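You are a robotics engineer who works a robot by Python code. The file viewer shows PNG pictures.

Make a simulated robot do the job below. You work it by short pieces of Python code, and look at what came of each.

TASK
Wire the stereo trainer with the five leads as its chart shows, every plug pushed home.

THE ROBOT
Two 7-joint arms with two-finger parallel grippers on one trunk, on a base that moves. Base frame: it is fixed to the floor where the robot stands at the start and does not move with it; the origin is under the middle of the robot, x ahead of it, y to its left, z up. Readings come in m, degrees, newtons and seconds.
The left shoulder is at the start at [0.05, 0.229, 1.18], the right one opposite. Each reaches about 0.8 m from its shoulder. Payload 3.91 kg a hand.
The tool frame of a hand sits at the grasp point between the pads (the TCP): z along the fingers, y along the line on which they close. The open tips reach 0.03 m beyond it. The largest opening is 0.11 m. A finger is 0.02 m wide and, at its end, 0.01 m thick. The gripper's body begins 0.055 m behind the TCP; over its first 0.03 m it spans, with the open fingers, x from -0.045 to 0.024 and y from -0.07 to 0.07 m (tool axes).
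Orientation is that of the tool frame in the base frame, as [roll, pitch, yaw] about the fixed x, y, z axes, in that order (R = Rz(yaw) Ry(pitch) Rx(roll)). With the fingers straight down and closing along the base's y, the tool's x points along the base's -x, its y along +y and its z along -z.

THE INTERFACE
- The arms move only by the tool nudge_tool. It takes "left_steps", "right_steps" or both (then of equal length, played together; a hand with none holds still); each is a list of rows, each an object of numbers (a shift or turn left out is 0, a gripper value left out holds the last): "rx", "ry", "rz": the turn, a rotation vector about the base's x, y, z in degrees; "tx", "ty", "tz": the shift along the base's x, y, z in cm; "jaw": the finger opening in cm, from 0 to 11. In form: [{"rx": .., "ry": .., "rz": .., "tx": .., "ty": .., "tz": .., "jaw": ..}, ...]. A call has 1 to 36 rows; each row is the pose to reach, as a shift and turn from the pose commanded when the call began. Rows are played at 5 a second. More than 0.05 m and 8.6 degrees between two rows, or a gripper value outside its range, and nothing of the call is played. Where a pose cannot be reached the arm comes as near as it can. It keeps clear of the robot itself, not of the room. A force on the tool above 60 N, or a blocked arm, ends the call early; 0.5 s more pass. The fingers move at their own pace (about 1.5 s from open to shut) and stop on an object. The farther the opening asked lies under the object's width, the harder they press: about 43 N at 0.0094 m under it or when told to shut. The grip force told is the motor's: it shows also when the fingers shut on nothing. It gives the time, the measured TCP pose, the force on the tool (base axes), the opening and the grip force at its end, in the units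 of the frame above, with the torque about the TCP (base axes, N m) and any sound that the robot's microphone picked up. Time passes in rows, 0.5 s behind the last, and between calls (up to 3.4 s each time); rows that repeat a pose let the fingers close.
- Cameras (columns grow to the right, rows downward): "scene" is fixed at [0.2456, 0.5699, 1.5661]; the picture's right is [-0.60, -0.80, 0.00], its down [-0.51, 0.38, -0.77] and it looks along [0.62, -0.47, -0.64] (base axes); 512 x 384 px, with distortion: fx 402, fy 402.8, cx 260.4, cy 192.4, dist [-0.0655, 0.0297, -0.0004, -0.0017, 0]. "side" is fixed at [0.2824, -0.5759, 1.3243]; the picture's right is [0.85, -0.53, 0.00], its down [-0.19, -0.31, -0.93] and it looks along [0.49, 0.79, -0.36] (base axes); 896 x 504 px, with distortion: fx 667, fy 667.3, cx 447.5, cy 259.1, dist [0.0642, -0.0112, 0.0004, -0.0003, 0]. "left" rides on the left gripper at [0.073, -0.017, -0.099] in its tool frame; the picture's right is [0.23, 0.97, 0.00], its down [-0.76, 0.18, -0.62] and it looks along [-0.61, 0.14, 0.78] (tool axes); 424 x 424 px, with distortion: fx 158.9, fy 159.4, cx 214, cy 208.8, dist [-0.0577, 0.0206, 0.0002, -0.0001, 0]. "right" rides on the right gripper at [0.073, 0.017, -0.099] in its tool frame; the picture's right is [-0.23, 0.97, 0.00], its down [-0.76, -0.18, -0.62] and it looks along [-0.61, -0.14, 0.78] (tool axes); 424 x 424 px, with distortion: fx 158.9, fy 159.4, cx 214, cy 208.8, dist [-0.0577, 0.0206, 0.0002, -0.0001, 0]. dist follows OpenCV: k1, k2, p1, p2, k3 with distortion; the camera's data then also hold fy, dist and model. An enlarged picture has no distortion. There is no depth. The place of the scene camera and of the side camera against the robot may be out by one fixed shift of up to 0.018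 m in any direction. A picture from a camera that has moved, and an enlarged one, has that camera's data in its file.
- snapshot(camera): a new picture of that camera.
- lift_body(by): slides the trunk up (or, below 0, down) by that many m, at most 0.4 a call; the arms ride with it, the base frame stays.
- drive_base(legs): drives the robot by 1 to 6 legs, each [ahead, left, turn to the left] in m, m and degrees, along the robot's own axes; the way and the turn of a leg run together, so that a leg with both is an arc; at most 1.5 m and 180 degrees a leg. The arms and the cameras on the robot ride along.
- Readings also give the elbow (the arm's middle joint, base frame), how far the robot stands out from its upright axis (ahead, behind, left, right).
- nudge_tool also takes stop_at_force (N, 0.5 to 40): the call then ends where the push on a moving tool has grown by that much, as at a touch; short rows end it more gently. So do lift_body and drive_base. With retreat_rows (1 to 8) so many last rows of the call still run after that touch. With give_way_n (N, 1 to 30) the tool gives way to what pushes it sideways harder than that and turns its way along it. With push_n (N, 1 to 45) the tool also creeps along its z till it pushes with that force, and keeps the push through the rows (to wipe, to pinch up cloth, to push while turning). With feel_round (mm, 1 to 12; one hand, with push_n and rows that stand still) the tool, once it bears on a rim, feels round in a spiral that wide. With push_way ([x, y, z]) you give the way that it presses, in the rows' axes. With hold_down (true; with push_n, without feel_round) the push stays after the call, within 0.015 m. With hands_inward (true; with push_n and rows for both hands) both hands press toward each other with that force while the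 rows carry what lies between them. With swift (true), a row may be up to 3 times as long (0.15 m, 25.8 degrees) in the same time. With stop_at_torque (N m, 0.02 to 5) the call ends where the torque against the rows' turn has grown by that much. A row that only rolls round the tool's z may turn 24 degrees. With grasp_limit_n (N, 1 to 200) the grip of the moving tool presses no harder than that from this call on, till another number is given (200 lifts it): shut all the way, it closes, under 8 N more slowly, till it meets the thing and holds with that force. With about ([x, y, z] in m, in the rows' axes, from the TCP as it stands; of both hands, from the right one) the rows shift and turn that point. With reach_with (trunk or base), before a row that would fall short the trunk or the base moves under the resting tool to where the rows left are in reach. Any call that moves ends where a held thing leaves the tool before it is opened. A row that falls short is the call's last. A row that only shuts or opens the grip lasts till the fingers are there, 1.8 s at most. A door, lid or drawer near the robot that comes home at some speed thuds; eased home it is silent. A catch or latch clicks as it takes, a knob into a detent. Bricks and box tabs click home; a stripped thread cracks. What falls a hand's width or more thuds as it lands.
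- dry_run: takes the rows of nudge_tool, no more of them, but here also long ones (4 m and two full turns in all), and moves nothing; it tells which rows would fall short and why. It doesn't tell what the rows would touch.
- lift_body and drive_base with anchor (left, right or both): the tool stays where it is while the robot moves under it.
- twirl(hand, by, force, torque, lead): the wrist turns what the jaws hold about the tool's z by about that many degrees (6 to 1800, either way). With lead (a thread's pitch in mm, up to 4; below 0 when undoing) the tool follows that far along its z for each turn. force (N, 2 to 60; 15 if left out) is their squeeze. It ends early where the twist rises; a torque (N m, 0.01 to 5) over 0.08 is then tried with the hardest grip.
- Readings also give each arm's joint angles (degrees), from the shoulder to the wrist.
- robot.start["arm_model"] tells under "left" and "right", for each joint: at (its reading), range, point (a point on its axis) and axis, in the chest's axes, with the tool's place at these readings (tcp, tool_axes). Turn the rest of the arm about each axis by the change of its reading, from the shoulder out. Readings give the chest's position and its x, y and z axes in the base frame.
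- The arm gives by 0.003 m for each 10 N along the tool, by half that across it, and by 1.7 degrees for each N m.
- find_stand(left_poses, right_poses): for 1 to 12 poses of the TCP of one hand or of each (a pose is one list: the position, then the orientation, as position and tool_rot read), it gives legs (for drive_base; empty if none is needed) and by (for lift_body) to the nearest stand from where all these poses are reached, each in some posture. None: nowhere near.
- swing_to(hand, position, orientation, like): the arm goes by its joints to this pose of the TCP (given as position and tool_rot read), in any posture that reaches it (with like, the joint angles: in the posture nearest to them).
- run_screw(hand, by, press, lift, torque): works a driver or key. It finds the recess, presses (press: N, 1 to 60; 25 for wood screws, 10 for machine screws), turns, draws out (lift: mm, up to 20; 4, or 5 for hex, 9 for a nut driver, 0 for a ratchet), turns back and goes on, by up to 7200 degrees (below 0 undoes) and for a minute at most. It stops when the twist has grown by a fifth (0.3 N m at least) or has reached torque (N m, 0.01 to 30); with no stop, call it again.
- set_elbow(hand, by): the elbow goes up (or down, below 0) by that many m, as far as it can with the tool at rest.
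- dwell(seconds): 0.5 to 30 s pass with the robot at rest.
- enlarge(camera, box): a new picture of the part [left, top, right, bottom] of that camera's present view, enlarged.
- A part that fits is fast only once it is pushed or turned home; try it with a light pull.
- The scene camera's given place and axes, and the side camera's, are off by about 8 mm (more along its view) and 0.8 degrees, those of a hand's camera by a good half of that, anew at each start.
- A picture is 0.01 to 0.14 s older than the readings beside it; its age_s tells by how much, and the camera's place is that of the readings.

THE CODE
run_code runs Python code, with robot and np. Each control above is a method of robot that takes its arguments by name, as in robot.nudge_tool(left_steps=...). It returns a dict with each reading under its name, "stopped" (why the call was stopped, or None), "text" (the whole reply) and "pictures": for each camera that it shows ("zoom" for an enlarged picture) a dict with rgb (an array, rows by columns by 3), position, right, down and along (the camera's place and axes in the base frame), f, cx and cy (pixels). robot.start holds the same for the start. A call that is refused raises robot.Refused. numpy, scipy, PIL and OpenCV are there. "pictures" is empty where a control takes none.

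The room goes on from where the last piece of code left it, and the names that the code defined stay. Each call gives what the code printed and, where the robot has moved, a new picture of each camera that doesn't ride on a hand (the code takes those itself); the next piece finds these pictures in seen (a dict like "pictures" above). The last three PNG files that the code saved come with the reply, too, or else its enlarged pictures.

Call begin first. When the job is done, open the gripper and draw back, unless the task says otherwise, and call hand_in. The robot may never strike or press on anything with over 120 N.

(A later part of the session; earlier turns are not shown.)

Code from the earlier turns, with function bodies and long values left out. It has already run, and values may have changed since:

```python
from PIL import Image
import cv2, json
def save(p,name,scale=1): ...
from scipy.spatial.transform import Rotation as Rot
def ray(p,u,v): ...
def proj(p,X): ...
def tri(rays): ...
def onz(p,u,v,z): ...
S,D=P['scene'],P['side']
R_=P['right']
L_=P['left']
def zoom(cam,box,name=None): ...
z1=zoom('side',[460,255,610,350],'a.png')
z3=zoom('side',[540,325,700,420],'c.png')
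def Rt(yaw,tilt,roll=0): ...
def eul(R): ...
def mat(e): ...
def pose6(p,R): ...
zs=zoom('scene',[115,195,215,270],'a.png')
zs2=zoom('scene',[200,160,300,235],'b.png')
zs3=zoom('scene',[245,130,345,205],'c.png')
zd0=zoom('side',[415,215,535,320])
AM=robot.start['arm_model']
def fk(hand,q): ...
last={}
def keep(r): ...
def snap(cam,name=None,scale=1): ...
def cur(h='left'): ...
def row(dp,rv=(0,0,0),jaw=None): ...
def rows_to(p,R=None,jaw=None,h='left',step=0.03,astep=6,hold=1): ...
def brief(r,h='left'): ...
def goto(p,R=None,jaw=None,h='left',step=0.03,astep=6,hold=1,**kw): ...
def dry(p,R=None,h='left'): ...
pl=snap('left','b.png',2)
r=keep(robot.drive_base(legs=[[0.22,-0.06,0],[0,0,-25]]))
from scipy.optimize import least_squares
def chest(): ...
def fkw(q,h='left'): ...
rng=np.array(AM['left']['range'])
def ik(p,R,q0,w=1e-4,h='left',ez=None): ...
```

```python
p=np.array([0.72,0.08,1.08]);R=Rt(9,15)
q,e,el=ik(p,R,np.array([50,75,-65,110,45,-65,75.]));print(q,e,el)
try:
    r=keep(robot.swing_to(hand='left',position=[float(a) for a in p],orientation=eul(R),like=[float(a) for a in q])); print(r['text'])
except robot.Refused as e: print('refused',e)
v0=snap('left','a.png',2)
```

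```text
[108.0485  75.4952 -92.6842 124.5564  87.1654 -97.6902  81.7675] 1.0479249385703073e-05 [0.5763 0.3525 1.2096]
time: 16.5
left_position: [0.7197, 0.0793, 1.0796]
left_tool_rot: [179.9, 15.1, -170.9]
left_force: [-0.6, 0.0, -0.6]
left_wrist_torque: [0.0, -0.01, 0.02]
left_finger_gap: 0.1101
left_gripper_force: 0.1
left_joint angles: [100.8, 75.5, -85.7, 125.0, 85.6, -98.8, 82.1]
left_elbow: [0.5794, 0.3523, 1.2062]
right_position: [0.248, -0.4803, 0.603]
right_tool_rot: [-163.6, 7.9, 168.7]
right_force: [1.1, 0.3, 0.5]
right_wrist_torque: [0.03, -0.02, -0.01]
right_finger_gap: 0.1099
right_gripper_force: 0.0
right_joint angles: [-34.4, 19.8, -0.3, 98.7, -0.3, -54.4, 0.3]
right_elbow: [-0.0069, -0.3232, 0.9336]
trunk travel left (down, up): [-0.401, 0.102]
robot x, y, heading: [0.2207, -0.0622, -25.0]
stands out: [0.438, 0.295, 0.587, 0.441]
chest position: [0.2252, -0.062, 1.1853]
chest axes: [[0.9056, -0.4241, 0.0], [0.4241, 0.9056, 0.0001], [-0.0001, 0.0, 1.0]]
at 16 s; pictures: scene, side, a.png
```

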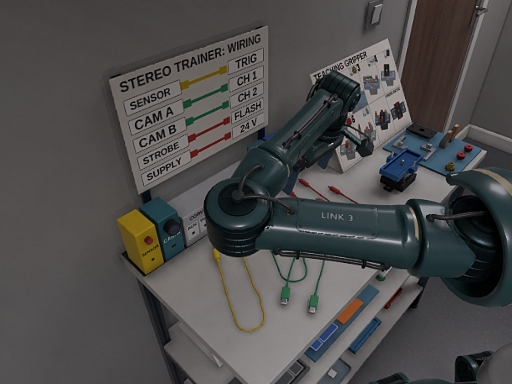

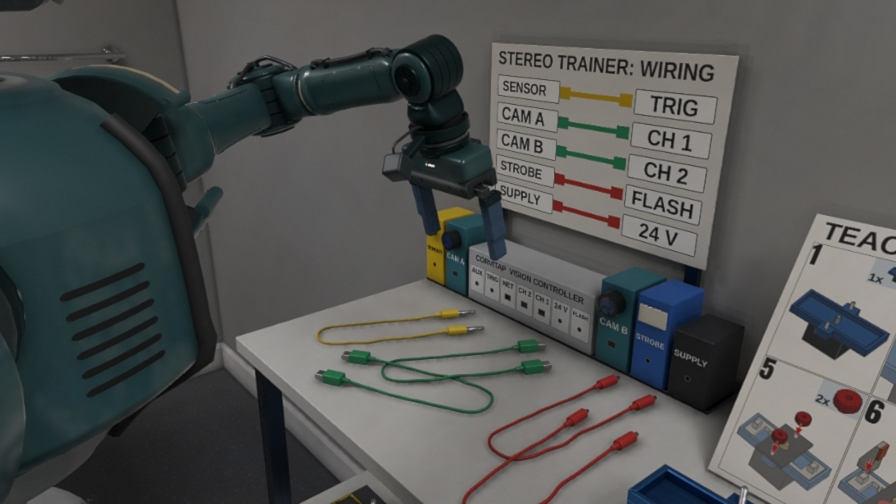

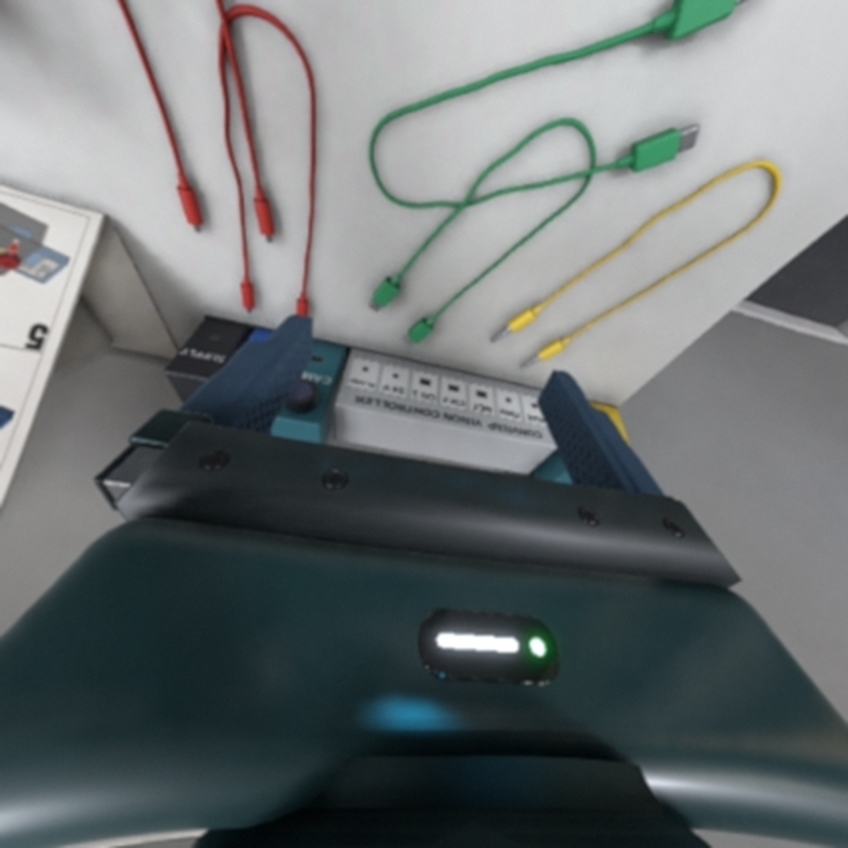

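```python
names=['SENSOR','CAMA','AUX','TRIG','NET','CH2','CH1','24V','FLASH','CAMB','STROBE','SUPPLY']
obs_side=[(zd0,'SENSOR',253.5,237),(zd0,'CAMA',353,283),(zd0,'AUX',457.5,329),(zd0,'TRIG',529.5,361.5),(zd0,'NET',605,396),(zd0,'CH2',684,433),(zd0,'CH1',768,470),
(z1,'CAMA',24,99),(z1,'AUX',140,151),(z1,'TRIG',219.5,187),(z1,'NET',303,225),(z1,'CH2',391,265),(z1,'CH1',484,306.5),(z1,'24V',581,350),(z1,'FLASH',683.5,397),
(z3,'FLASH',236,27),(z3,'CAMB',407,104),(z3,'STROBE',595.5,189.5),(z3,'SUPPLY',803,284)]
obs_scene=[(zs,'SENSOR',195,327),(zs,'CAMA',303,257.5),(zs,'AUX',402.5,191.5),(zs,'TRIG',463,151.5),(zs2,'TRIG',27.5,331),(zs2,'NET',87,292),(zs2,'CH2',143.5,256),(zs2,'CH1',197.5,220),(zs2,'24V',250.5,186.5),(zs2,'FLASH',301,153),(zs2,'CAMB',375.5,104),(zs2,'STROBE',446.5,58),(zs3,'24V',20,339),(zs3,'FLASH',70.5,307),(zs3,'CAMB',144,259),(zs3,'STROBE',215,212),(zs3,'SUPPLY',282.5,168.5)]
SK={}
for n in names:
    a=[ray(p,u,v) for p,m,u,v in obs_side if m==n][:1]+[ray(p,u,v) for p,m,u,v in obs_scene if m==n][:1]
    SK[n],e=tri(a); print(n,SK[n],round(e[0],4))
goto([0.77,0.15,0.95],Rt(9,35))
print(last['left_joint angles'])
v=snap('left','a.png',2)
print(proj(v,np.array([SK[n] for n in names])))
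z=zoom('left',[150,110,290,250],'b.png'); print({k:w for k,w in z.items() if k!='rgb'},z['rgb'].shape)
```

```text
SENSOR [0.8662 0.4007 0.876 ] 0.0039
CAMA [0.8745 0.3431 0.8758] 0.0042
AUX [0.8824 0.2861 0.8768] 0.0047
TRIG [0.8878 0.2495 0.877 ] 0.0051
NET [0.893  0.2124 0.8774] 0.0056
CH2 [0.8983 0.1758 0.8771] 0.0058
CH1 [0.9039 0.1392 0.8774] 0.006
24V [0.909  0.1024 0.8776] 0.0059
FLASH [0.9143 0.0655 0.8778] 0.0064
CAMB [0.9227 0.0084 0.8782] 0.0068
STROBE [ 0.9312 -0.0491  0.8781] 0.007
SUPPLY [ 0.9398 -0.1068  0.8779] 0.0073
t 18.2 p [0.772, 0.1501, 0.9476] rot [180.0, 34.9, -171.4] F [-0.5, -0.4, 0.2] T [0.02, -0.01, 0.01] gap 0.1101 gf 0.0 stopped None
   >> left joints allow a turn about the tool's z of: [250.0, -80.0]
[80.9, 87.7, -98.1, 127.0, 43.3, -70.1, 85.0]
[[322.7154 210.6353]
 [296.7974 204.9985]
 [269.1139 199.607 ]
 [249.9467 195.7361]
 [229.6415 191.7207]
 [208.6958 187.243 ]
 [186.775  183.0493]
 [164.0475 178.5373]
 [140.597  173.9876]
 [103.1267 166.8394]
 [ 63.4076 158.9826]
 [ 19.0505 149.8756]]
{'position': array([0.6596, 0.1161, 0.989 ]), 'right': array([-0.332 ,  0.9344, -0.1293]), 'down': array([0.2381, 0.2156, 0.947 ]), 'along': array([ 0.9127,  0.2836, -0.2941]), 'f': 467.8, 'cx': 193.5, 'cy': 299.8, 'age_s': 0.022} (424, 424, 3)
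at 18 s; pictures: scene, side, a.png, b.png
```

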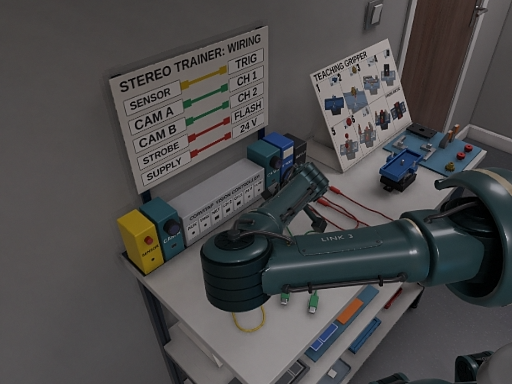

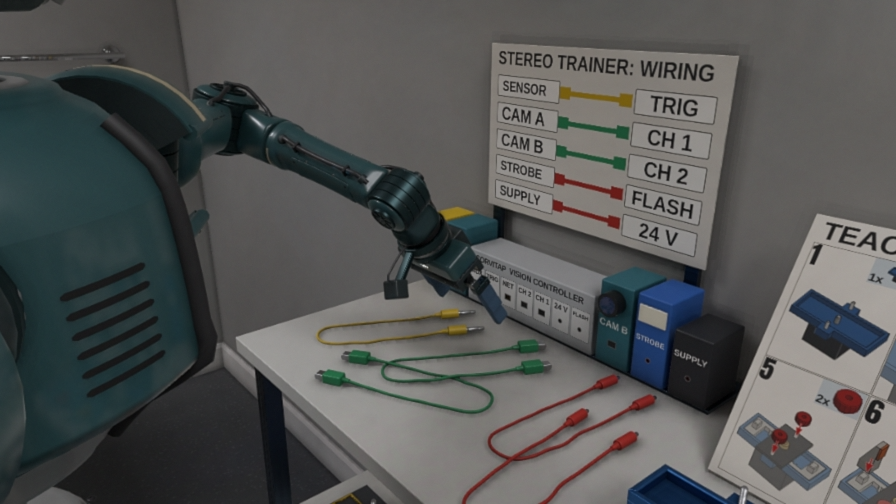

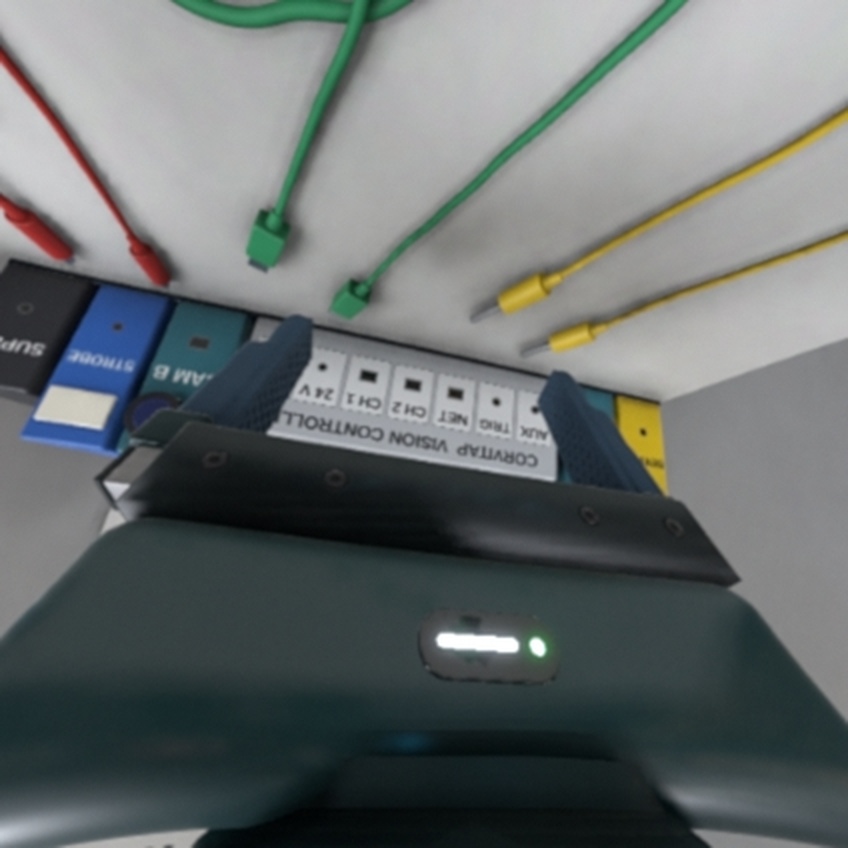

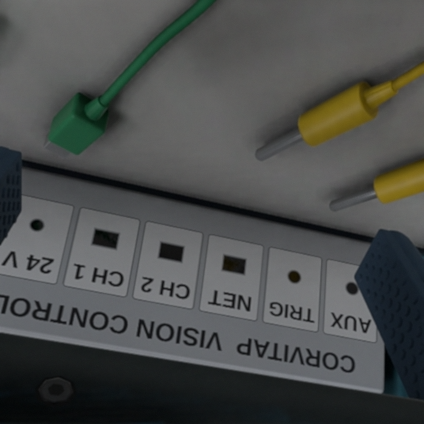

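```python
psi=8.2
def axes(psi): 
    a=np.radians(psi); return np.array([np.cos(a),np.sin(a),0]),np.array([-np.sin(a),np.cos(a),0]),np.array([0,0,1.])
N,Lf,Z=axes(psi)
def hull(gap=0.11):
    pts=[[x,s*(gap/2+t),z] for x in(-.01,.01) for s in(-1,1) for t in (0,.012) for z in (.03,-.01)]
    pts+=[[x,y,z] for x in(-.045,.024) for y in(-.07,.07) for z in(-.055,-.085)]
    pts+=[[.073+a,-.017+b,-.099+c] for a in(-.02,.02) for b in(-.02,.02) for c in(-.02,.01)]
    return np.array(pts)
def clear(p,R,gap=0.11):
    H=np.array(p)+hull(gap)@R.T; d=(SK['CH2']-H)@N
    return round(d.min(),3),round(H[:,2].min(),3)
def rect(p,C,e1,e2,half,res):
    n=int(2*half[0]/res),int(2*half[1]/res)
    a=(np.arange(n[0])-(n[0]-1)/2)*res; b=(np.arange(n[1])-(n[1]-1)/2)*res
    A,B=np.meshgrid(a,b); X=C+A[...,None]*e1+B[...,None]*e2
    uv=proj(p,X.reshape(-1,3)).reshape(n[1],n[0],2).astype(np.float32)
    return cv2.remap(p['rgb'],uv[...,0],uv[...,1],cv2.INTER_CUBIC),X
def zoom_at(cam,ref,X,half):
    u,v=proj(ref,X)[0]; H,W=ref['rgb'].shape[:2]
    hx=half*W/H
    u=np.clip(u,hx,W-hx);v=np.clip(v,half,H-half)
    return zoom(cam,[u-hx,v-half,u+hx,v+half])
views=[]
def survey(p,R):
    print('clear',clear(p,R))
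    goto(p,R,hold=4)
    r=keep(robot.dwell(seconds=0.5))
    v=snap('left'); zs_=[]
    for n in names:
        X=SK[n]+[0,0,0.006]
        u,w=proj(v,X)[0]
        if 20<u<404 and 20<w<225+(u-200)*0.12 and (X-v['position'])@v['along']>0.06:
            zs_.append((n,zoom_at('left',v,X,35)))
    views.append(dict(v=v,z=zs_,p=cur()[0],R=cur()[1]))
survey([0.77,0.15,0.95],Rt(9,35))
survey([0.80,0.27,0.92],Rt(-12,35))
survey([0.76,0.36,0.93],Rt(5,40))
survey([0.78,0.30,0.98],Rt(25,20))
survey([0.81,0.17,0.92],Rt(10,25,15))
survey([0.81,0.08,0.92],Rt(30,35))
survey([0.83,-0.02,0.92],Rt(8,35))
survey([0.82,0.0,0.96],Rt(-15,25,-12))
survey([0.80,0.12,0.93],Rt(-15,40,-10))
print([len(w['z']) for w in views])
Image.fromarray(np.vstack([np.hstack([views[i*3+j]['v']['rgb'][::-1,::-1] for j in range(3)]) for i in range(3)])).save('a.png')
```

```text
clear (np.float64(0.104), np.float64(0.92))
t 19.3 p [0.7706, 0.1497, 0.9521] rot [-179.9, 34.9, -171.0] F [0.0, -1.0, -0.4] T [0.01, 0.01, 0.0] gap 0.1101 gf 0.0 stopped None
   >> left joints allow a turn about the tool's z of: [250.0, -80.0]
clear (np.float64(0.037), np.float64(0.89))
t 21.7 p [0.7956, 0.272, 0.9192] rot [-180.0, 35.2, 168.4] F [0.1, 0.3, 0.5] T [0.02, -0.01, 0.01] gap 0.1101 gf 0.0 stopped None
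   >> left joints allow a turn about the tool's z of: [210.0, -140.0]
clear (np.float64(0.08), np.float64(0.901))
t 23.9 p [0.7626, 0.3588, 0.9325] rot [-180.0, 39.6, -175.2] F [0.1, -0.2, 0.3] T [0.01, 0.02, -0.01] gap 0.1101 gf 0.1 stopped None
   >> left joints allow a turn about the tool's z of: [360.0, -170.0]
clear (np.float64(0.057), np.float64(0.948))
t 26.3 p [0.7793, 0.2996, 0.981] rot [179.8, 20.4, -155.2] F [0.5, -0.7, 0.2] T [-0.01, 0.01, 0.02] gap 0.1101 gf 0.1 stopped None
   >> left joints allow a turn about the tool's z of: [230.0, -110.0]
clear (np.float64(0.065), np.float64(0.872))
t 28.7 p [0.8075, 0.1703, 0.9174] rot [163.9, 24.2, -176.4] F [0.2, -0.8, 0.3] T [0.02, 0.0, 0.0] gap 0.1101 gf 0.1 stopped None
   >> left joints allow a turn about the tool's z of: [250.0, -100.0]
clear (np.float64(0.053), np.float64(0.89))
t 31.1 p [0.8131, 0.0815, 0.9202] rot [179.6, 35.0, -150.2] F [0.5, -0.5, -0.5] T [-0.01, 0.01, 0.0] gap 0.1101 gf 0.1 stopped None
   >> left joints allow a turn about the tool's z of: [290.0, -70.0]
clear (np.float64(0.07), np.float64(0.89))
t 33.3 p [0.8318, -0.0226, 0.9225] rot [-179.9, 34.7, -171.7] F [0.2, 0.6, 0.0] T [-0.03, 0.05, -0.04] gap 0.1101 gf 0.0 stopped None
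   >> left joints allow a turn about the tool's z of: [280.0, -160.0]
clear (np.float64(0.054), np.float64(0.915))
t 35.7 p [0.8175, 0.0013, 0.9589] rot [-166.8, 25.3, 170.2] F [-0.4, 0.0, 0.8] T [0.0, -0.01, 0.03] gap 0.1101 gf 0.1 stopped None
   >> left joints allow a turn about the tool's z of: [230.0, -120.0]
clear (np.float64(0.056), np.float64(0.889))
t 38.1 p [0.7988, 0.1219, 0.9301] rot [-167.2, 38.6, 173.2] F [-0.5, 0.1, 0.6] T [0.03, 0.01, -0.03] gap 0.1101 gf 0.1 stopped None
   >> left joints allow a turn about the tool's z of: [230.0, -110.0]
[11, 12, 8, 7, 8, 11, 11, 7, 10]
at 39 s; pictures: scene, side, a.png
```

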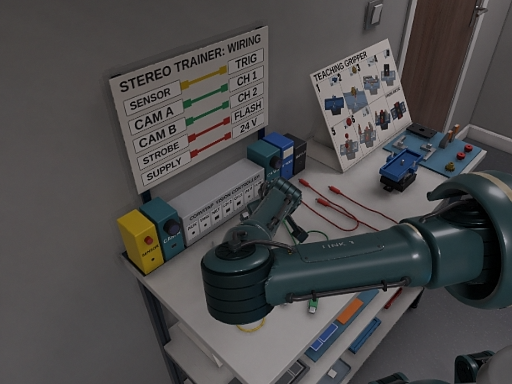

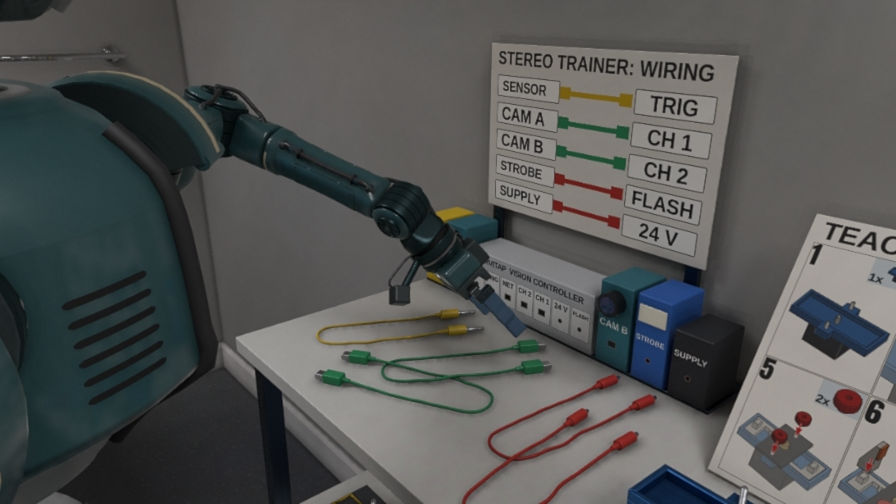

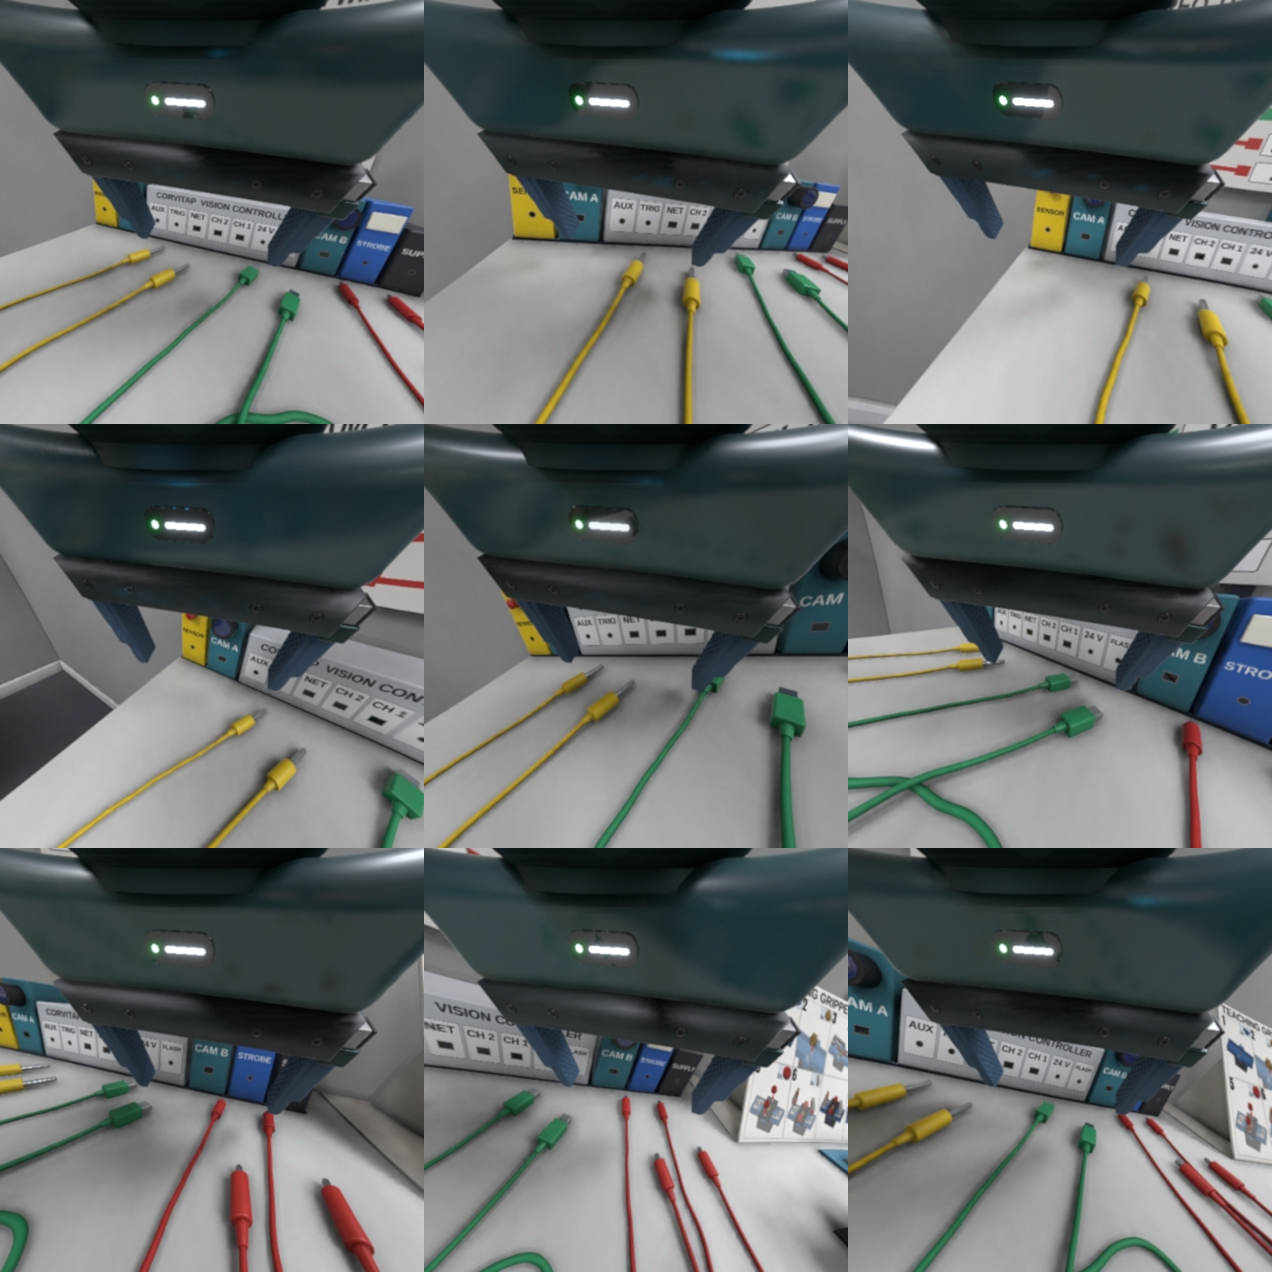

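```python
for w in views: print(w['p'],np.round(eul(w['R']),1), (w['v']['position']-w['p'])@w['R'])
def detect(p,C,half=0.014,res=0.0002):
    im,X=rect(p,C,-Lf,-Z,(half,half),res)
    f=cv2.GaussianBlur(im.astype(np.float32),(0,0),1.0)
    bg=np.median(f.reshape(-1,3),0)
    g=f.max(2); 
    m=(g<bg.max()*0.55).astype(np.uint8)
    m=cv2.morphologyEx(m,cv2.MORPH_OPEN,cv2.getStructuringElement(cv2.MORPH_ELLIPSE,(13,13)))
    n,lab,st,cen=cv2.connectedComponentsWithStats(m)
    best=None
    for i in range(1,n):
        x,y,w,h,a=st[i]
        if x==0 or y==0 or x+w==m.shape[1] or y+h==m.shape[0]: continue
        if a*res*res<15e-6 or a*res*res>160e-6: continue
        if best is None or a>st[best][4]: best=i
    if best is None: return im,None,None
    c=cen[best]; Xc=C-Lf*(c[0]-(m.shape[1]-1)/2)*res-Z*(c[1]-(m.shape[0]-1)/2)*res
    im=im.copy(); cv2.drawMarker(im,(int(round(c[0])),int(round(c[1]))),(255,255,0),cv2.MARKER_CROSS,70,1)
    return im,proj(p,Xc)[0],st[best][2:4]*res
def montage(off=np.array([0,0,0.006]),fix=lambda p:p):
    global det
    M=np.zeros((len(views)*105,12*105,3),np.uint8); det=[]
    for i,w in enumerate(views):
        for n,z in w['z']:
            im,uv,sz=detect(fix(z),SK[n]+off)
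            j=names.index(n)
            M[i*105:i*105+103,j*105:j*105+103]=np.clip(cv2.resize(im,(103,103),interpolation=cv2.INTER_AREA)*1.6,0,255)
            if uv is not None: det.append((i,n,z,uv,sz))
    Image.fromarray(M).save('a.png')
montage(); print(len(det))
```

```text
[0.7706 0.1497 0.952 ] [-179.9   34.9 -171. ] [ 0.0723 -0.0183 -0.0998]
[0.7956 0.2718 0.9192] [180.   35.2 168.4] [ 0.0704 -0.0156 -0.0996]
[0.7626 0.3588 0.9325] [-180.    39.6 -175.2] [ 0.0725 -0.0166 -0.1007]
[0.7792 0.2996 0.981 ] [ 179.8   20.4 -155.2] [ 0.0738 -0.0171 -0.0994]
[0.8076 0.1703 0.9175] [ 164.    24.1 -176.4] [ 0.0711 -0.0165 -0.0989]
[0.8131 0.0815 0.9205] [ 179.6   35.  -150.2] [ 0.0728 -0.0167 -0.1001]
[ 0.8318 -0.0225  0.9224] [-179.9   34.7 -171.7] [ 0.0726 -0.0164 -0.1002]
[0.8175 0.0013 0.9589] [-166.8   25.3  170.2] [ 0.0709 -0.0179 -0.0978]
[0.7989 0.1219 0.9301] [-167.2   38.6  173.2] [ 0.0723 -0.0178 -0.0987]
63
at 39 s; pictures: a.png
```

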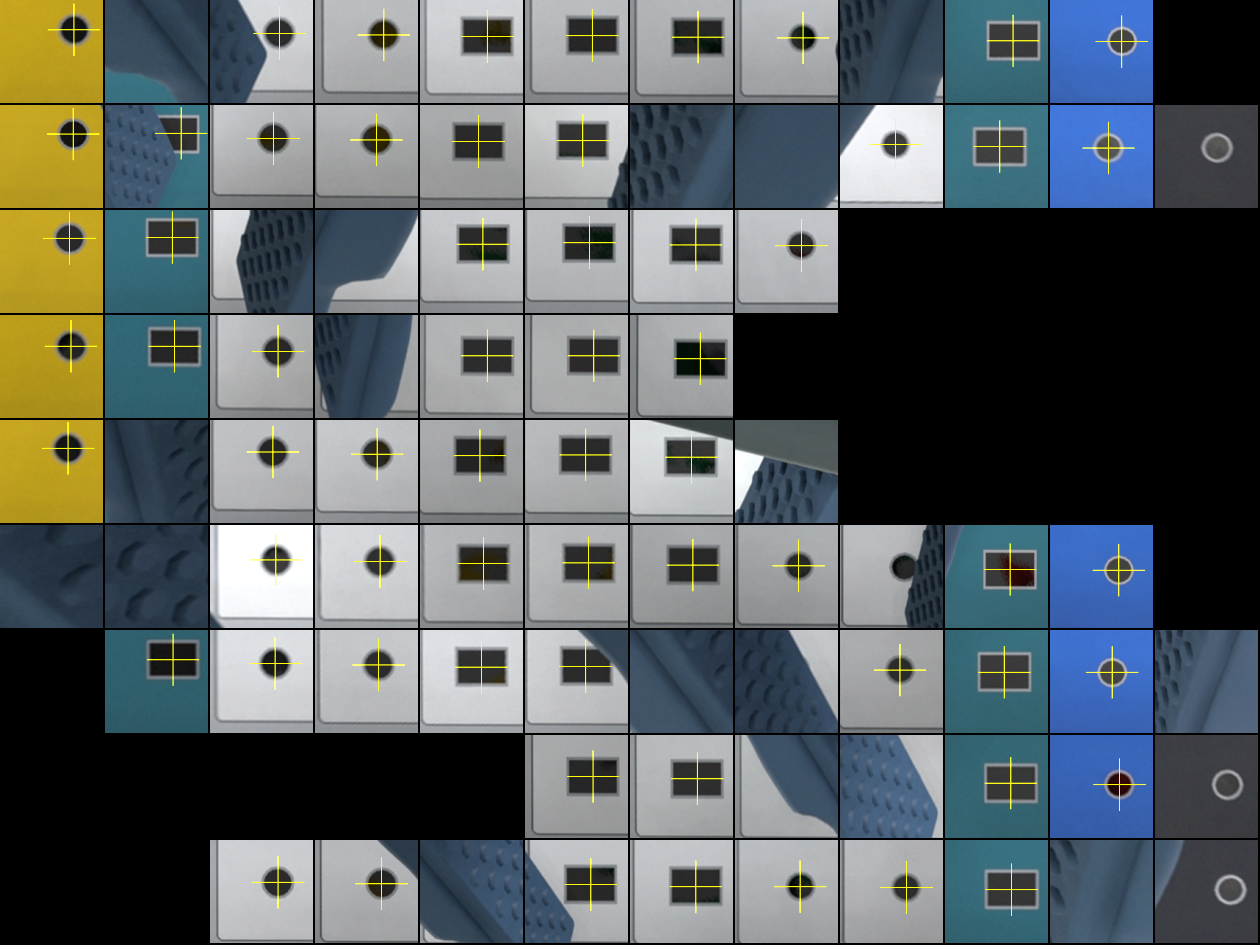

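```python
det=[d for d in det if not (d[0]==1 and d[1]=='CAMA')]
def camR(p):
    M=np.array([p['right'],p['down'],p['along']]).T; U,_,Vt=np.linalg.svd(M); return U@Vt
for w in views: print(np.round(Rot.from_matrix(w['R'].T@camR(w['v'])).as_euler('xyz',degrees=True),2), np.abs(w['z'][0][1]['position']-w['v']['position']).max(), np.abs(w['z'][-1][1]['position']-w['v']['position']).max())
def corr(p,x):
    R=camR(p); R2=R@Rot.from_rotvec(x[3:6]).as_matrix()
    q=dict(p); q['position']=np.array(p['position'])+R@x[:3]; q['right'],q['down'],q['along']=R2.T; return q
def pin(p,X):
    X=X-p['position']; z=X@p['along']; return np.array([X@p['right']/z,X@p['down']/z]),z
def res(x,use=det,ret=False):
    out=[]
    for i,n,z,uv,sz in use:
        X=x[6+3*names.index(n):9+3*names.index(n)]
        a,d=pin(corr(z,x[:6]),X)
        out+=list((a-(uv-[z['cx'],z['cy']])/z['f'])*d*1000)
    if ret: return np.array(out).reshape(-1,2)
    return np.r_[out,x[:3]/0.004*0.5,x[3:6]/0.008*0.5,(x[6:]-x0[6:])/0.05]
x0=np.r_[np.zeros(6),np.concatenate([SK[n] for n in names])]
s=least_squares(res,x0)
print(s.x[:3]*1000,np.degrees(s.x[3:6])); e=res(s.x,ret=True); print('rms mm',e.std(0))
for i in range(len(views)): print(i,np.round(e[[d[0]==i for d in det]].mean(0),2),np.round(e[[d[0]==i for d in det]].std(0),2))
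for j,n in enumerate(names): print(n,s.x[6+3*j:9+3*j],np.round(np.median([d[4] for d in det if d[1]==n] or [[0,0]],0)*1000,1))
```

```text
[-38.61   0.12  76.76] 0.0 0.0
[-38.43   0.01  76.97] 0.0 0.0
[-38.61  -0.08  76.89] 0.0 0.0
[-38.58  -0.02  76.9 ] 0.0 0.0
[-38.56   0.02  76.8 ] 0.0 0.0
[-38.52  -0.13  76.94] 0.0 0.0
[-38.64  -0.04  76.93] 0.0 0.0
[-38.61  -0.07  76.91] 0.0 0.0
[-38.49  -0.    76.85] 0.0 0.0
[-3.6018  3.2991 -0.4827] [ 0.1522 -0.0775  0.1538]
rms mm [0.5976 0.5997]
0 [ 0.9 -0.3] [0.39 0.14]
1 [-0.59  0.15] [0.42 0.22]
2 [ 0.28 -0.3 ] [0.42 0.22]
3 [-0.16  0.17] [0.29 0.15]
4 [-0.21  0.2 ] [0.26 0.11]
5 [ 0.09 -0.29] [0.28 0.16]
6 [-0.3  -0.86] [0.25 0.22]
7 [0.5  0.39] [0.21 0.21]
8 [-0.47  1.27] [0.51 0.07]
SENSOR [0.8699 0.3929 0.8906] [7.4 7.6]
CAMA [0.8772 0.3354 0.8911] [12.4  8.4]
AUX [0.885  0.2792 0.8904] [7.6 7.6]
TRIG [0.8902 0.2428 0.8902] [7.6 7.5]
NET [0.8949 0.2058 0.8905] [13.2  9. ]
CH2 [0.9001 0.1691 0.8901] [13.2  9.2]
CH1 [0.9049 0.1322 0.89  ] [13.2  9.2]
24V [0.9094 0.0953 0.8902] [6.7 6.8]
FLASH [0.9154 0.0593 0.8894] [6.6 6.6]
CAMB [0.9234 0.002  0.8894] [12.4  8.3]
STROBE [ 0.9315 -0.0559  0.8895] [6.4 6.4]
SUPPLY [ 0.9398 -0.1068  0.8779] [0. 0.]
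at 39 s; pictures: none, as the robot has not moved
```

```python
offs0=np.array([(SK[n]-SK['CH2'])@Lf for n in names])
def model(x):
    n_,l_,_=axes(x[3]); o=np.r_[x[4:6],0,0,0,0,0,0,0,x[6:9]]; o[2:9]=(3-np.arange(7))*x[9]
    return {n:x[:3]+l_*o[j] for j,n in enumerate(names)}
nv=len(views)
def res2(x,ret=False):
    Sx=model(x); he=x[10:16]; sd=x[16:22]; sc=x[22:28]; pv=x[28:].reshape(nv,6)
    out=[]
    for i,n,z,uv,sz in det:
        a,d=pin(corr(z,he+pv[i]),Sx[n]); out+=list((a-(uv-[z['cx'],z['cy']])/z['f'])*d*1000)
    k=len(out)
    for ob,c in((obs_side,sd),(obs_scene,sc)):
        for z,n,u,v in ob:
            a,d=pin(corr(z,c),Sx[n]); out+=list((a-(np.array([u,v])-[z['cx'],z['cy']])/z['f'])*d*1000)
    out=np.array(out)
    if ret: return out[:k].reshape(-1,2),out[k:].reshape(-1,2)
    return np.r_[out/0.15,he[:3]/0.003,he[3:]/0.005,sd[:3]/0.012,sd[3:]/0.01,sc[:3]/0.012,sc[3:]/0.01,pv[:,:3].ravel()/0.0007,pv[:,3:].ravel()/0.001]
x0=np.r_[0.9,0.169,0.89,8,offs0[:2],offs0[9:],0.037,s.x[:6],np.zeros(12+6*nv)]
s2=least_squares(res2,x0,x_scale=np.r_[[.001]*3,.1,[.001]*(len(x0)-4)])
x=s2.x; print(x[:10]); print('he',x[10:13]*1000,np.degrees(x[13:16])); print('side',x[16:19]*1000,np.degrees(x[19:22]));print('scene',x[22:25]*1000,np.degrees(x[25:28]))
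a,b=res2(x,True); print(a.std(0),b.std(0)); print(np.round(x[28:].reshape(nv,6)*1000,1))
cov=np.linalg.inv(s2.jac.T@s2.jac); print('sd',np.sqrt(np.diag(cov))[:22]*1000)
SK=model(x); psi=x[3]; N,Lf,Z=axes(psi); CAL=dict(left=x[10:16].copy(),side=x[16:22].copy(),scene=x[22:28].copy())
def C(p,cam): return corr(p,CAL[cam])
for n in names: print(n,SK[n])
```

```text
[ 0.8993  0.169   0.8886  7.5671  0.2263  0.1683 -0.1683 -0.2264 -0.2845
  0.037 ]
he [-2.8694  1.5143 -0.6595] [ 0.1146 -0.1573  0.09  ]
side [ 8.5319 -5.6406 -0.2065] [ 0.3535  0.03   -0.0722]
scene [-3.1128 -6.0683  3.9905] [-0.0707  0.5547  0.9952]
[0.0414 0.0395] [0.1044 0.1989]
[[ 0.8 -0.4  0.5  0.1  0.1  0.7]
 [-0.5 -0.1 -1.3 -0.1 -0.6 -1.1]
 [ 0.  -0.6  0.5  0.1  0.6  0.6]
 [ 0.3  0.2 -0.   0.1 -0.1 -0.2]
 [-0.7  0.1 -0.3 -0.1 -0.3  0.2]
 [ 0.3 -0.2 -0.1  0.3  0.2 -0.3]
 [-0.2 -0.6  0.2  0.3  0.2 -0.4]
 [ 0.3  0.4 -0.2 -0.1  0.2  0.4]
 [-0.4  1.2  0.6 -0.5 -0.3  0.2]]
sd [  0.8965   0.8474   1.4179 110.8689   0.4591   0.3332   0.3306   0.4578
   0.6106   0.0704   0.8085   1.4544   0.8157   1.3278   1.5798   0.795
   4.1243   6.4595   2.9164   5.3909   3.445    6.0119]
SENSOR [0.8695 0.3933 0.8886]
CAMA [0.8772 0.3358 0.8886]
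AUX [0.8847 0.2791 0.8886]
TRIG [0.8896 0.2424 0.8886]
NET [0.8945 0.2057 0.8886]
CH2 [0.8993 0.169  0.8886]
CH1 [0.9042 0.1322 0.8886]
24V [0.9091 0.0955 0.8886]
FLASH [0.914  0.0588 0.8886]
CAMB [0.9215 0.0021 0.8886]
STROBE [ 0.9292 -0.0555  0.8886]
SUPPLY [ 0.9368 -0.113   0.8886]
at 39 s; pictures: none, as the robot has not moved
```

```python
zz=views[0]['v']
print(tri([ray(C(zd0,'side'),451,466),ray(C(views[1]['v'],'left'),423-(643-424),423-253),ray(C(views[3]['v'],'left'),423-264,423-(711-424))]))
print(tri([ray(C(z1,'side'),179,388),ray(C(views[1]['v'],'left'),423-(691-424),423-267),ray(C(views[3]['v'],'left'),423-304,423-(749-424))]))
print(tri([ray(C(z3,'side'),449,278),ray(C(zs3,'scene'),196,296)]))
print(tri([ray(C(z3,'side'),641,380),ray(C(zs3,'scene'),272,251)]))
goto([0.76,0.15,1.10],Rt(8,20),hold=3)
from PIL import ImageDraw
def topview(p,c,half,res,z,name=None,grid=0.02,gain=1.4):
    ex,ey=np.array([0,-1.,0]),np.array([-1.,0,0])
    im,X=rect(p,np.array([c[0],c[1],z]),ex,ey,half,res)
    im=Image.fromarray(np.clip(im*gain,0,255).astype(np.uint8)); d=ImageDraw.Draw(im,'RGBA'); W,H=im.size
    for xv in np.arange(np.ceil((c[0]-half[1])/grid),np.floor((c[0]+half[1])/grid)+1)*grid:
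        v=(H-1)/2-(xv-c[0])/res; d.line([(0,v),(W,v)],fill=(0,0,255,60)); d.text((2,v-11),'%.3f'%xv,fill=(0,0,255,255))
    for yv in np.arange(np.ceil((c[1]-half[0])/grid),np.floor((c[1]+half[0])/grid)+1)*grid:
        u=(W-1)/2-(yv-c[1])/res; d.line([(u,0),(u,H)],fill=(0,0,255,60)); d.text((u+2,2),'%.3f'%yv,fill=(0,0,255,255))
    if name: im.save(name)
    return im
zt=zoom('side',[230,200,760,504])
topview(C(zt,'side'),[0.75,0.1],(0.36,0.25),0.0006,0.856,'a.png',0.05);
```

```text
(array([0.8589, 0.2456, 0.8553]), [0.0008378449443869463, 0.001947641198434503, 0.0022999130481253594])
(array([0.8383, 0.1893, 0.8558]), [0.00035331176314844166, 0.0011341127508577569, 0.0009340352737868815])
(array([ 0.9113, -0.0272,  0.8544]), [0.0002645480521562174, 0.00026454805215607403])
(array([ 0.9149, -0.0873,  0.855 ]), [0.0004974426203917511, 0.0004974426203916427])
t 40.5 p [0.763, 0.1473, 1.0962] rot [-179.6, 20.1, -172.0] F [-0.1, 0.4, 0.7] T [-0.03, 0.01, 0.02] gap 0.1101 gf 0.1 stopped None
   >> left joints allow a turn about the tool's z of: [230.0, -100.0]
at 41 s; pictures: scene, side, a.png
```

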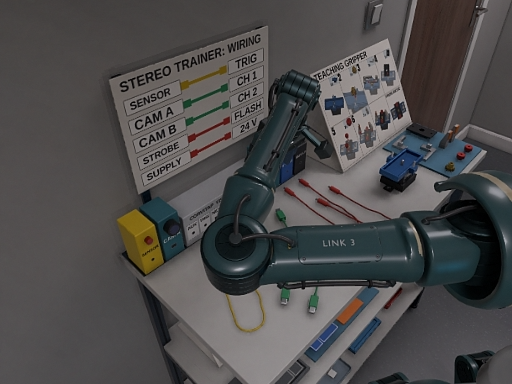

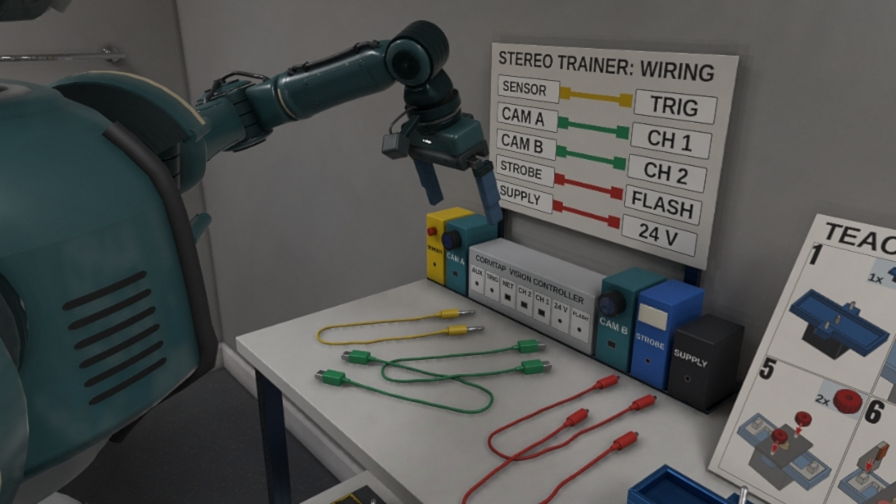

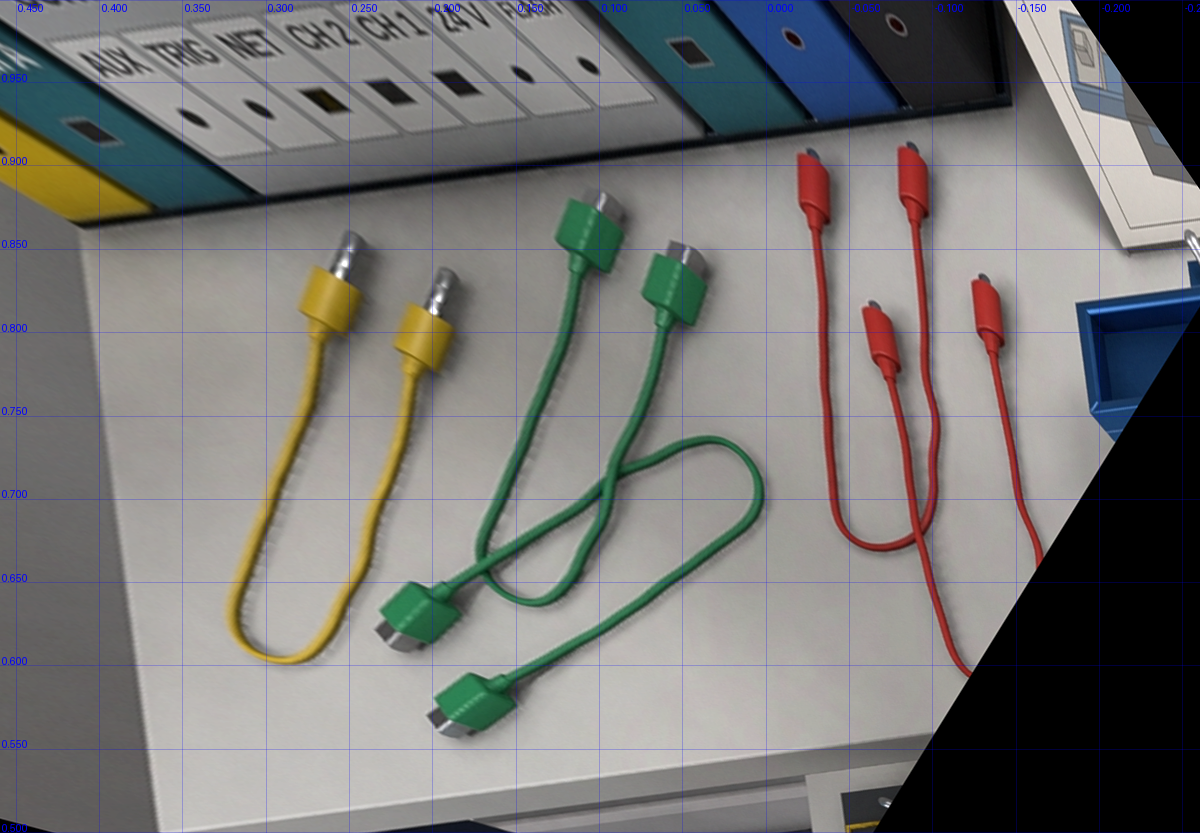

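```python
def settle():
    return keep(robot.dwell(seconds=0.5))
def rel(dp,rv=(0,0,0),jaw=None,n=None,hold=2,quiet=False,**kw):
    dp=np.array(dp,float);rv=np.array(rv,float)
    if n is None: n=int(max(1,np.ceil(np.linalg.norm(dp)/0.02),np.ceil(np.linalg.norm(rv)/5)))
    rows=[row(dp*(i+1)/n,rv*(i+1)/n,jaw) for i in range(n)]
    r=keep(robot.nudge_tool(left_steps=rows+[rows[-1]]*hold,**kw))
    if not quiet: brief(r)
    return r
settle()
goto([0.78,0.35,0.95],Rt(psi,35),jaw=3,hold=3); settle()
goto([0.78,0.35,0.893],Rt(psi,35),jaw=3,hold=3,step=0.015); settle()
r=rel([0,0,-0.022],n=22,hold=0,stop_at_force=2.0)
r=settle(); brief(r)
hv=snap('left'); sv=snap('side')
p,R=cur()
zf=zoom_at('side',C(sv,'side'),p+R@[0,0,0.0],42); 
def mark(p,pts,name=None,col=(255,255,0),scale=1,flip=False,gain=1.3,lines=()):
    im=np.clip(p['rgb']*gain,0,255).astype(np.uint8)
    if scale!=1: im=cv2.resize(im,None,fx=scale,fy=scale,interpolation=cv2.INTER_CUBIC)
    f=lambda X:(proj(p,np.array(X))+0.5)*scale-0.5
    if len(pts):
        for u,v in f(pts): cv2.drawMarker(im,(int(round(u)),int(round(v))),col,cv2.MARKER_CROSS,9,1)
    for l in lines:
        cv2.polylines(im,[np.round(f(l)*16).astype(np.int32)],False,(255,0,255),1,cv2.LINE_AA,4)
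    if flip: im=np.ascontiguousarray(im[::-1,::-1])
    if name: Image.fromarray(im).save(name)
    return im
tips=lambda p,R,g:[p+R@[x,s*g/2,z] for x in(-.01,.01) for s in(-1,1) for z in(0.03,0)]
mark(C(zf,'side'),tips(p,R,0.03),'a.png')
zh=zoom_at('left',C(hv,'left'),p+R@[0,0,0.02],40)
mark(C(zh,'left'),tips(p,R,0.03),'b.png',scale=2,flip=True);
```

```text
t 43.5 p [0.7767, 0.3507, 0.9514] rot [179.7, 34.7, -172.2] F [0.7, 0.4, -0.9] T [-0.01, 0.0, 0.02] gap 0.0297 gf 0.1 stopped None
   >> left joints allow a turn about the tool's z of: [360.0, -130.0]
t 45.5 p [0.7805, 0.3515, 0.8955] rot [-179.8, 35.2, -172.5] F [0.2, 0.0, -0.5] T [-0.01, -0.02, 0.0] gap 0.0297 gf 0.0 stopped None
   >> left joints allow a turn about the tool's z of: [360.0, -160.0]
t 49.8 p [0.7828, 0.3506, 0.8803] rot [-179.9, 35.2, -172.5] F [-1.1, 0.0, -0.8] T [0.01, 0.0, 0.02] gap 0.0297 gf 0.0 stopped stopped in row 16 (left hand): the force on the tool changed by as much as was asked; the commanded pose now lies on the row's line, as far along as the tool got
   >> left joints allow a turn about the tool's z of: [360.0, -160.0]
   >> stopped in row 16 (left hand): the force on the tool changed by as much as was asked; the commanded pose now lies on the row's line, as far along as the tool got
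t 50.3 p [0.7828, 0.3508, 0.8803] rot [-179.9, 35.2, -172.5] F [0.6, -0.3, 0.3] T [-0.01, 0.01, -0.01] gap 0.0297 gf 0.0 stopped None
at 50 s; pictures: scene, side, a.png, b.png
```

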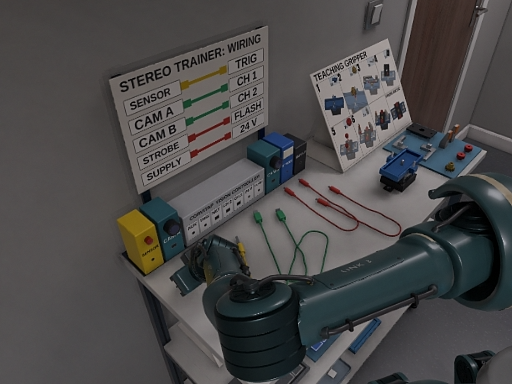

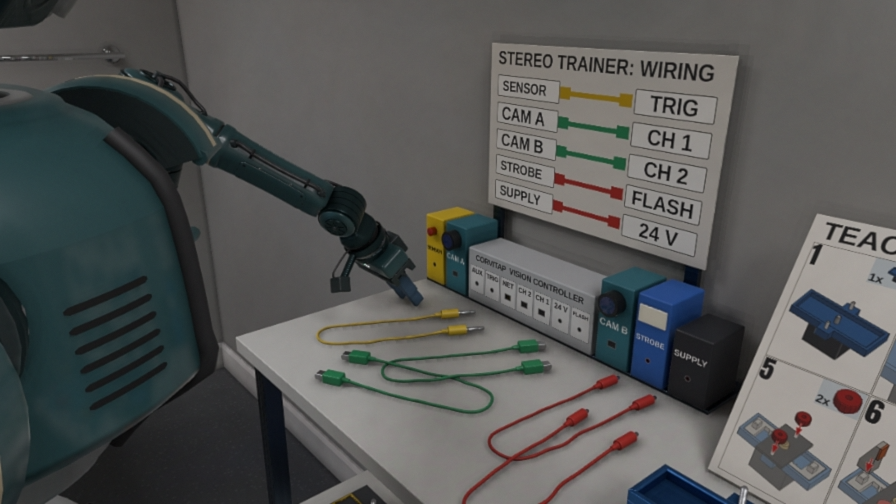

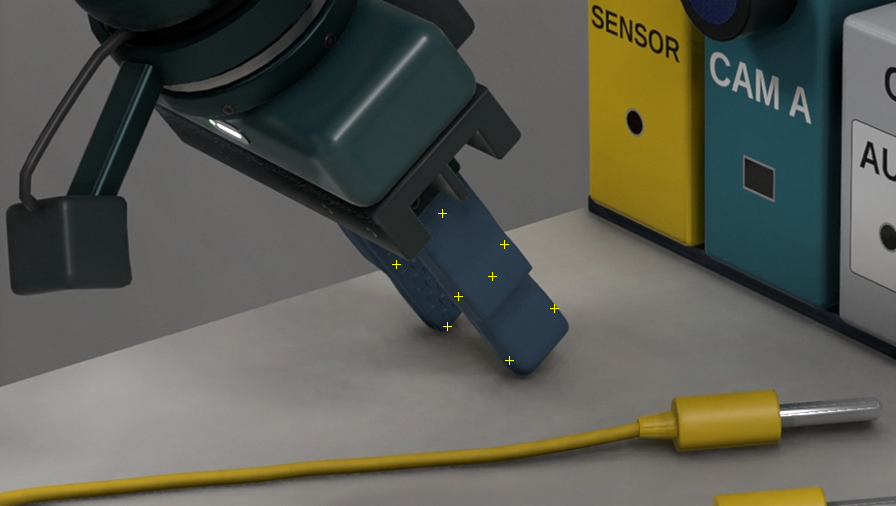

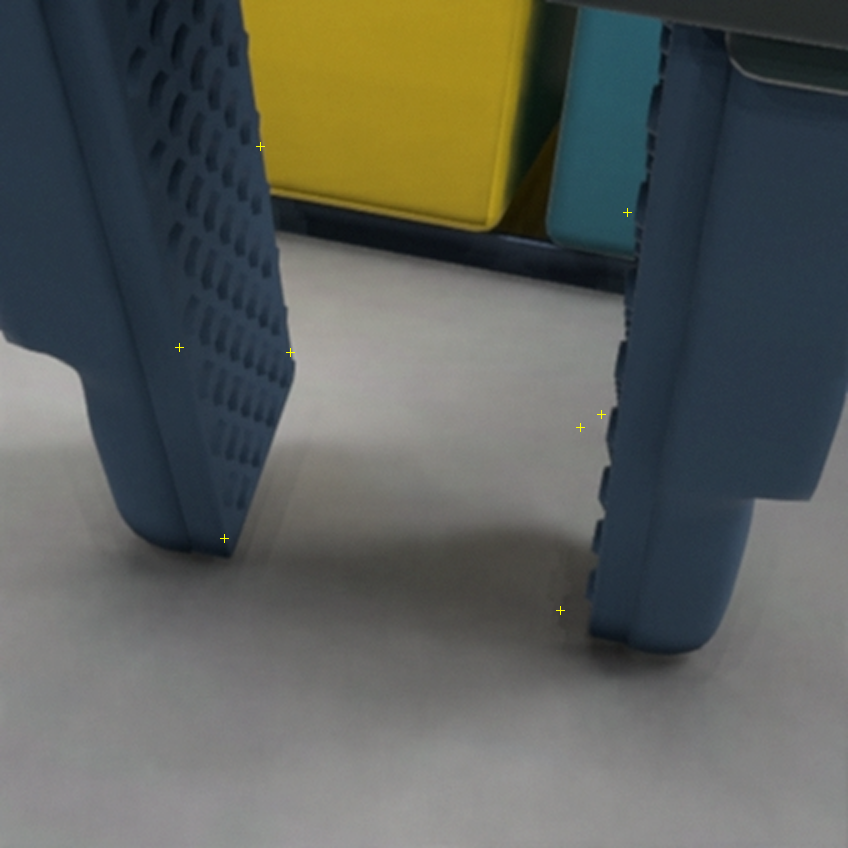

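```python
Rtc=Rot.from_matrix([w['R'].T@camR(w['v']) for w in views]).mean().as_matrix()
ttc=np.array([0.073,-0.017,-0.099])
def tool_from_cam(p):
    R=camR(p)@Rtc.T; return np.array(p['position'])-R@ttc,R
def intool(p):
    # the hand picture with its camera pose given in the tool frame (no reading noise)
    q=dict(p); q['position']=ttc.copy(); q['right'],q['down'],q['along']=Rtc.T; return corr(q,HE)
HE=CAL['left'].copy()
print('tool from cam',tool_from_cam(zh)[0],'reading',cur()[0])
def unflip(u,v,scale=2,S=424): return ((S*scale-1-u)+0.5)/scale-0.5,((S*scale-1-v)+0.5)/scale-0.5
def onplane(p,u,v,n,c):
    o,d=ray(p,u,v); n=np.array(n,float); return o+d*(c-o@n)/(d@n)
zt_=intool(zh)
for uv in [(231,557),(590,636)]:
    print(onplane(zt_,*unflip(*uv),[1,0,0],0.01),onplane(zt_,*unflip(*uv),[0,0,1],0.03))
print(onplane(zt_,*unflip(296,368),[0,0,1],0.03))
rel([0,0,0.04]); settle()
goto([0.80,0.268,0.925],Rt(-22,35),jaw=3.6,hold=3); settle()
hv=snap('left'); 
zh=zoom_at('left',C(hv,'left'),np.array([0.825,0.26,0.857]),45); mark(zh,[],'a.png',scale=2,flip=True)
topview(C(zh,'left'),[0.825,0.26],(0.035,0.05),0.000125,0.857,'b.png',0.01);
```

```text
tool from cam [0.7815 0.3495 0.8815] reading [0.7828 0.3508 0.8803]
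[0.01   0.0157 0.0343] [0.012  0.0146 0.03  ]
[ 0.01   -0.0167  0.0347] [ 0.0121 -0.0168  0.03  ]
[-0.0078  0.0146  0.03  ]
t 51.2 p [0.7817, 0.3502, 0.918] rot [-179.8, 35.1, -172.5] F [0.2, 0.2, -0.1] T [0.03, 0.02, 0.01] gap 0.0297 gf 0.0 stopped None
   >> left joints allow a turn about the tool's z of: [360.0, -130.0]
t 53.4 p [0.8016, 0.2666, 0.9259] rot [179.9, 35.0, 157.9] F [0.1, -0.5, -0.2] T [0.0, -0.02, -0.02] gap 0.0356 gf 0.1 stopped None
   >> left joints allow a turn about the tool's z of: [180.0, -160.0]
at 54 s; pictures: scene, side, a.png, b.png
```

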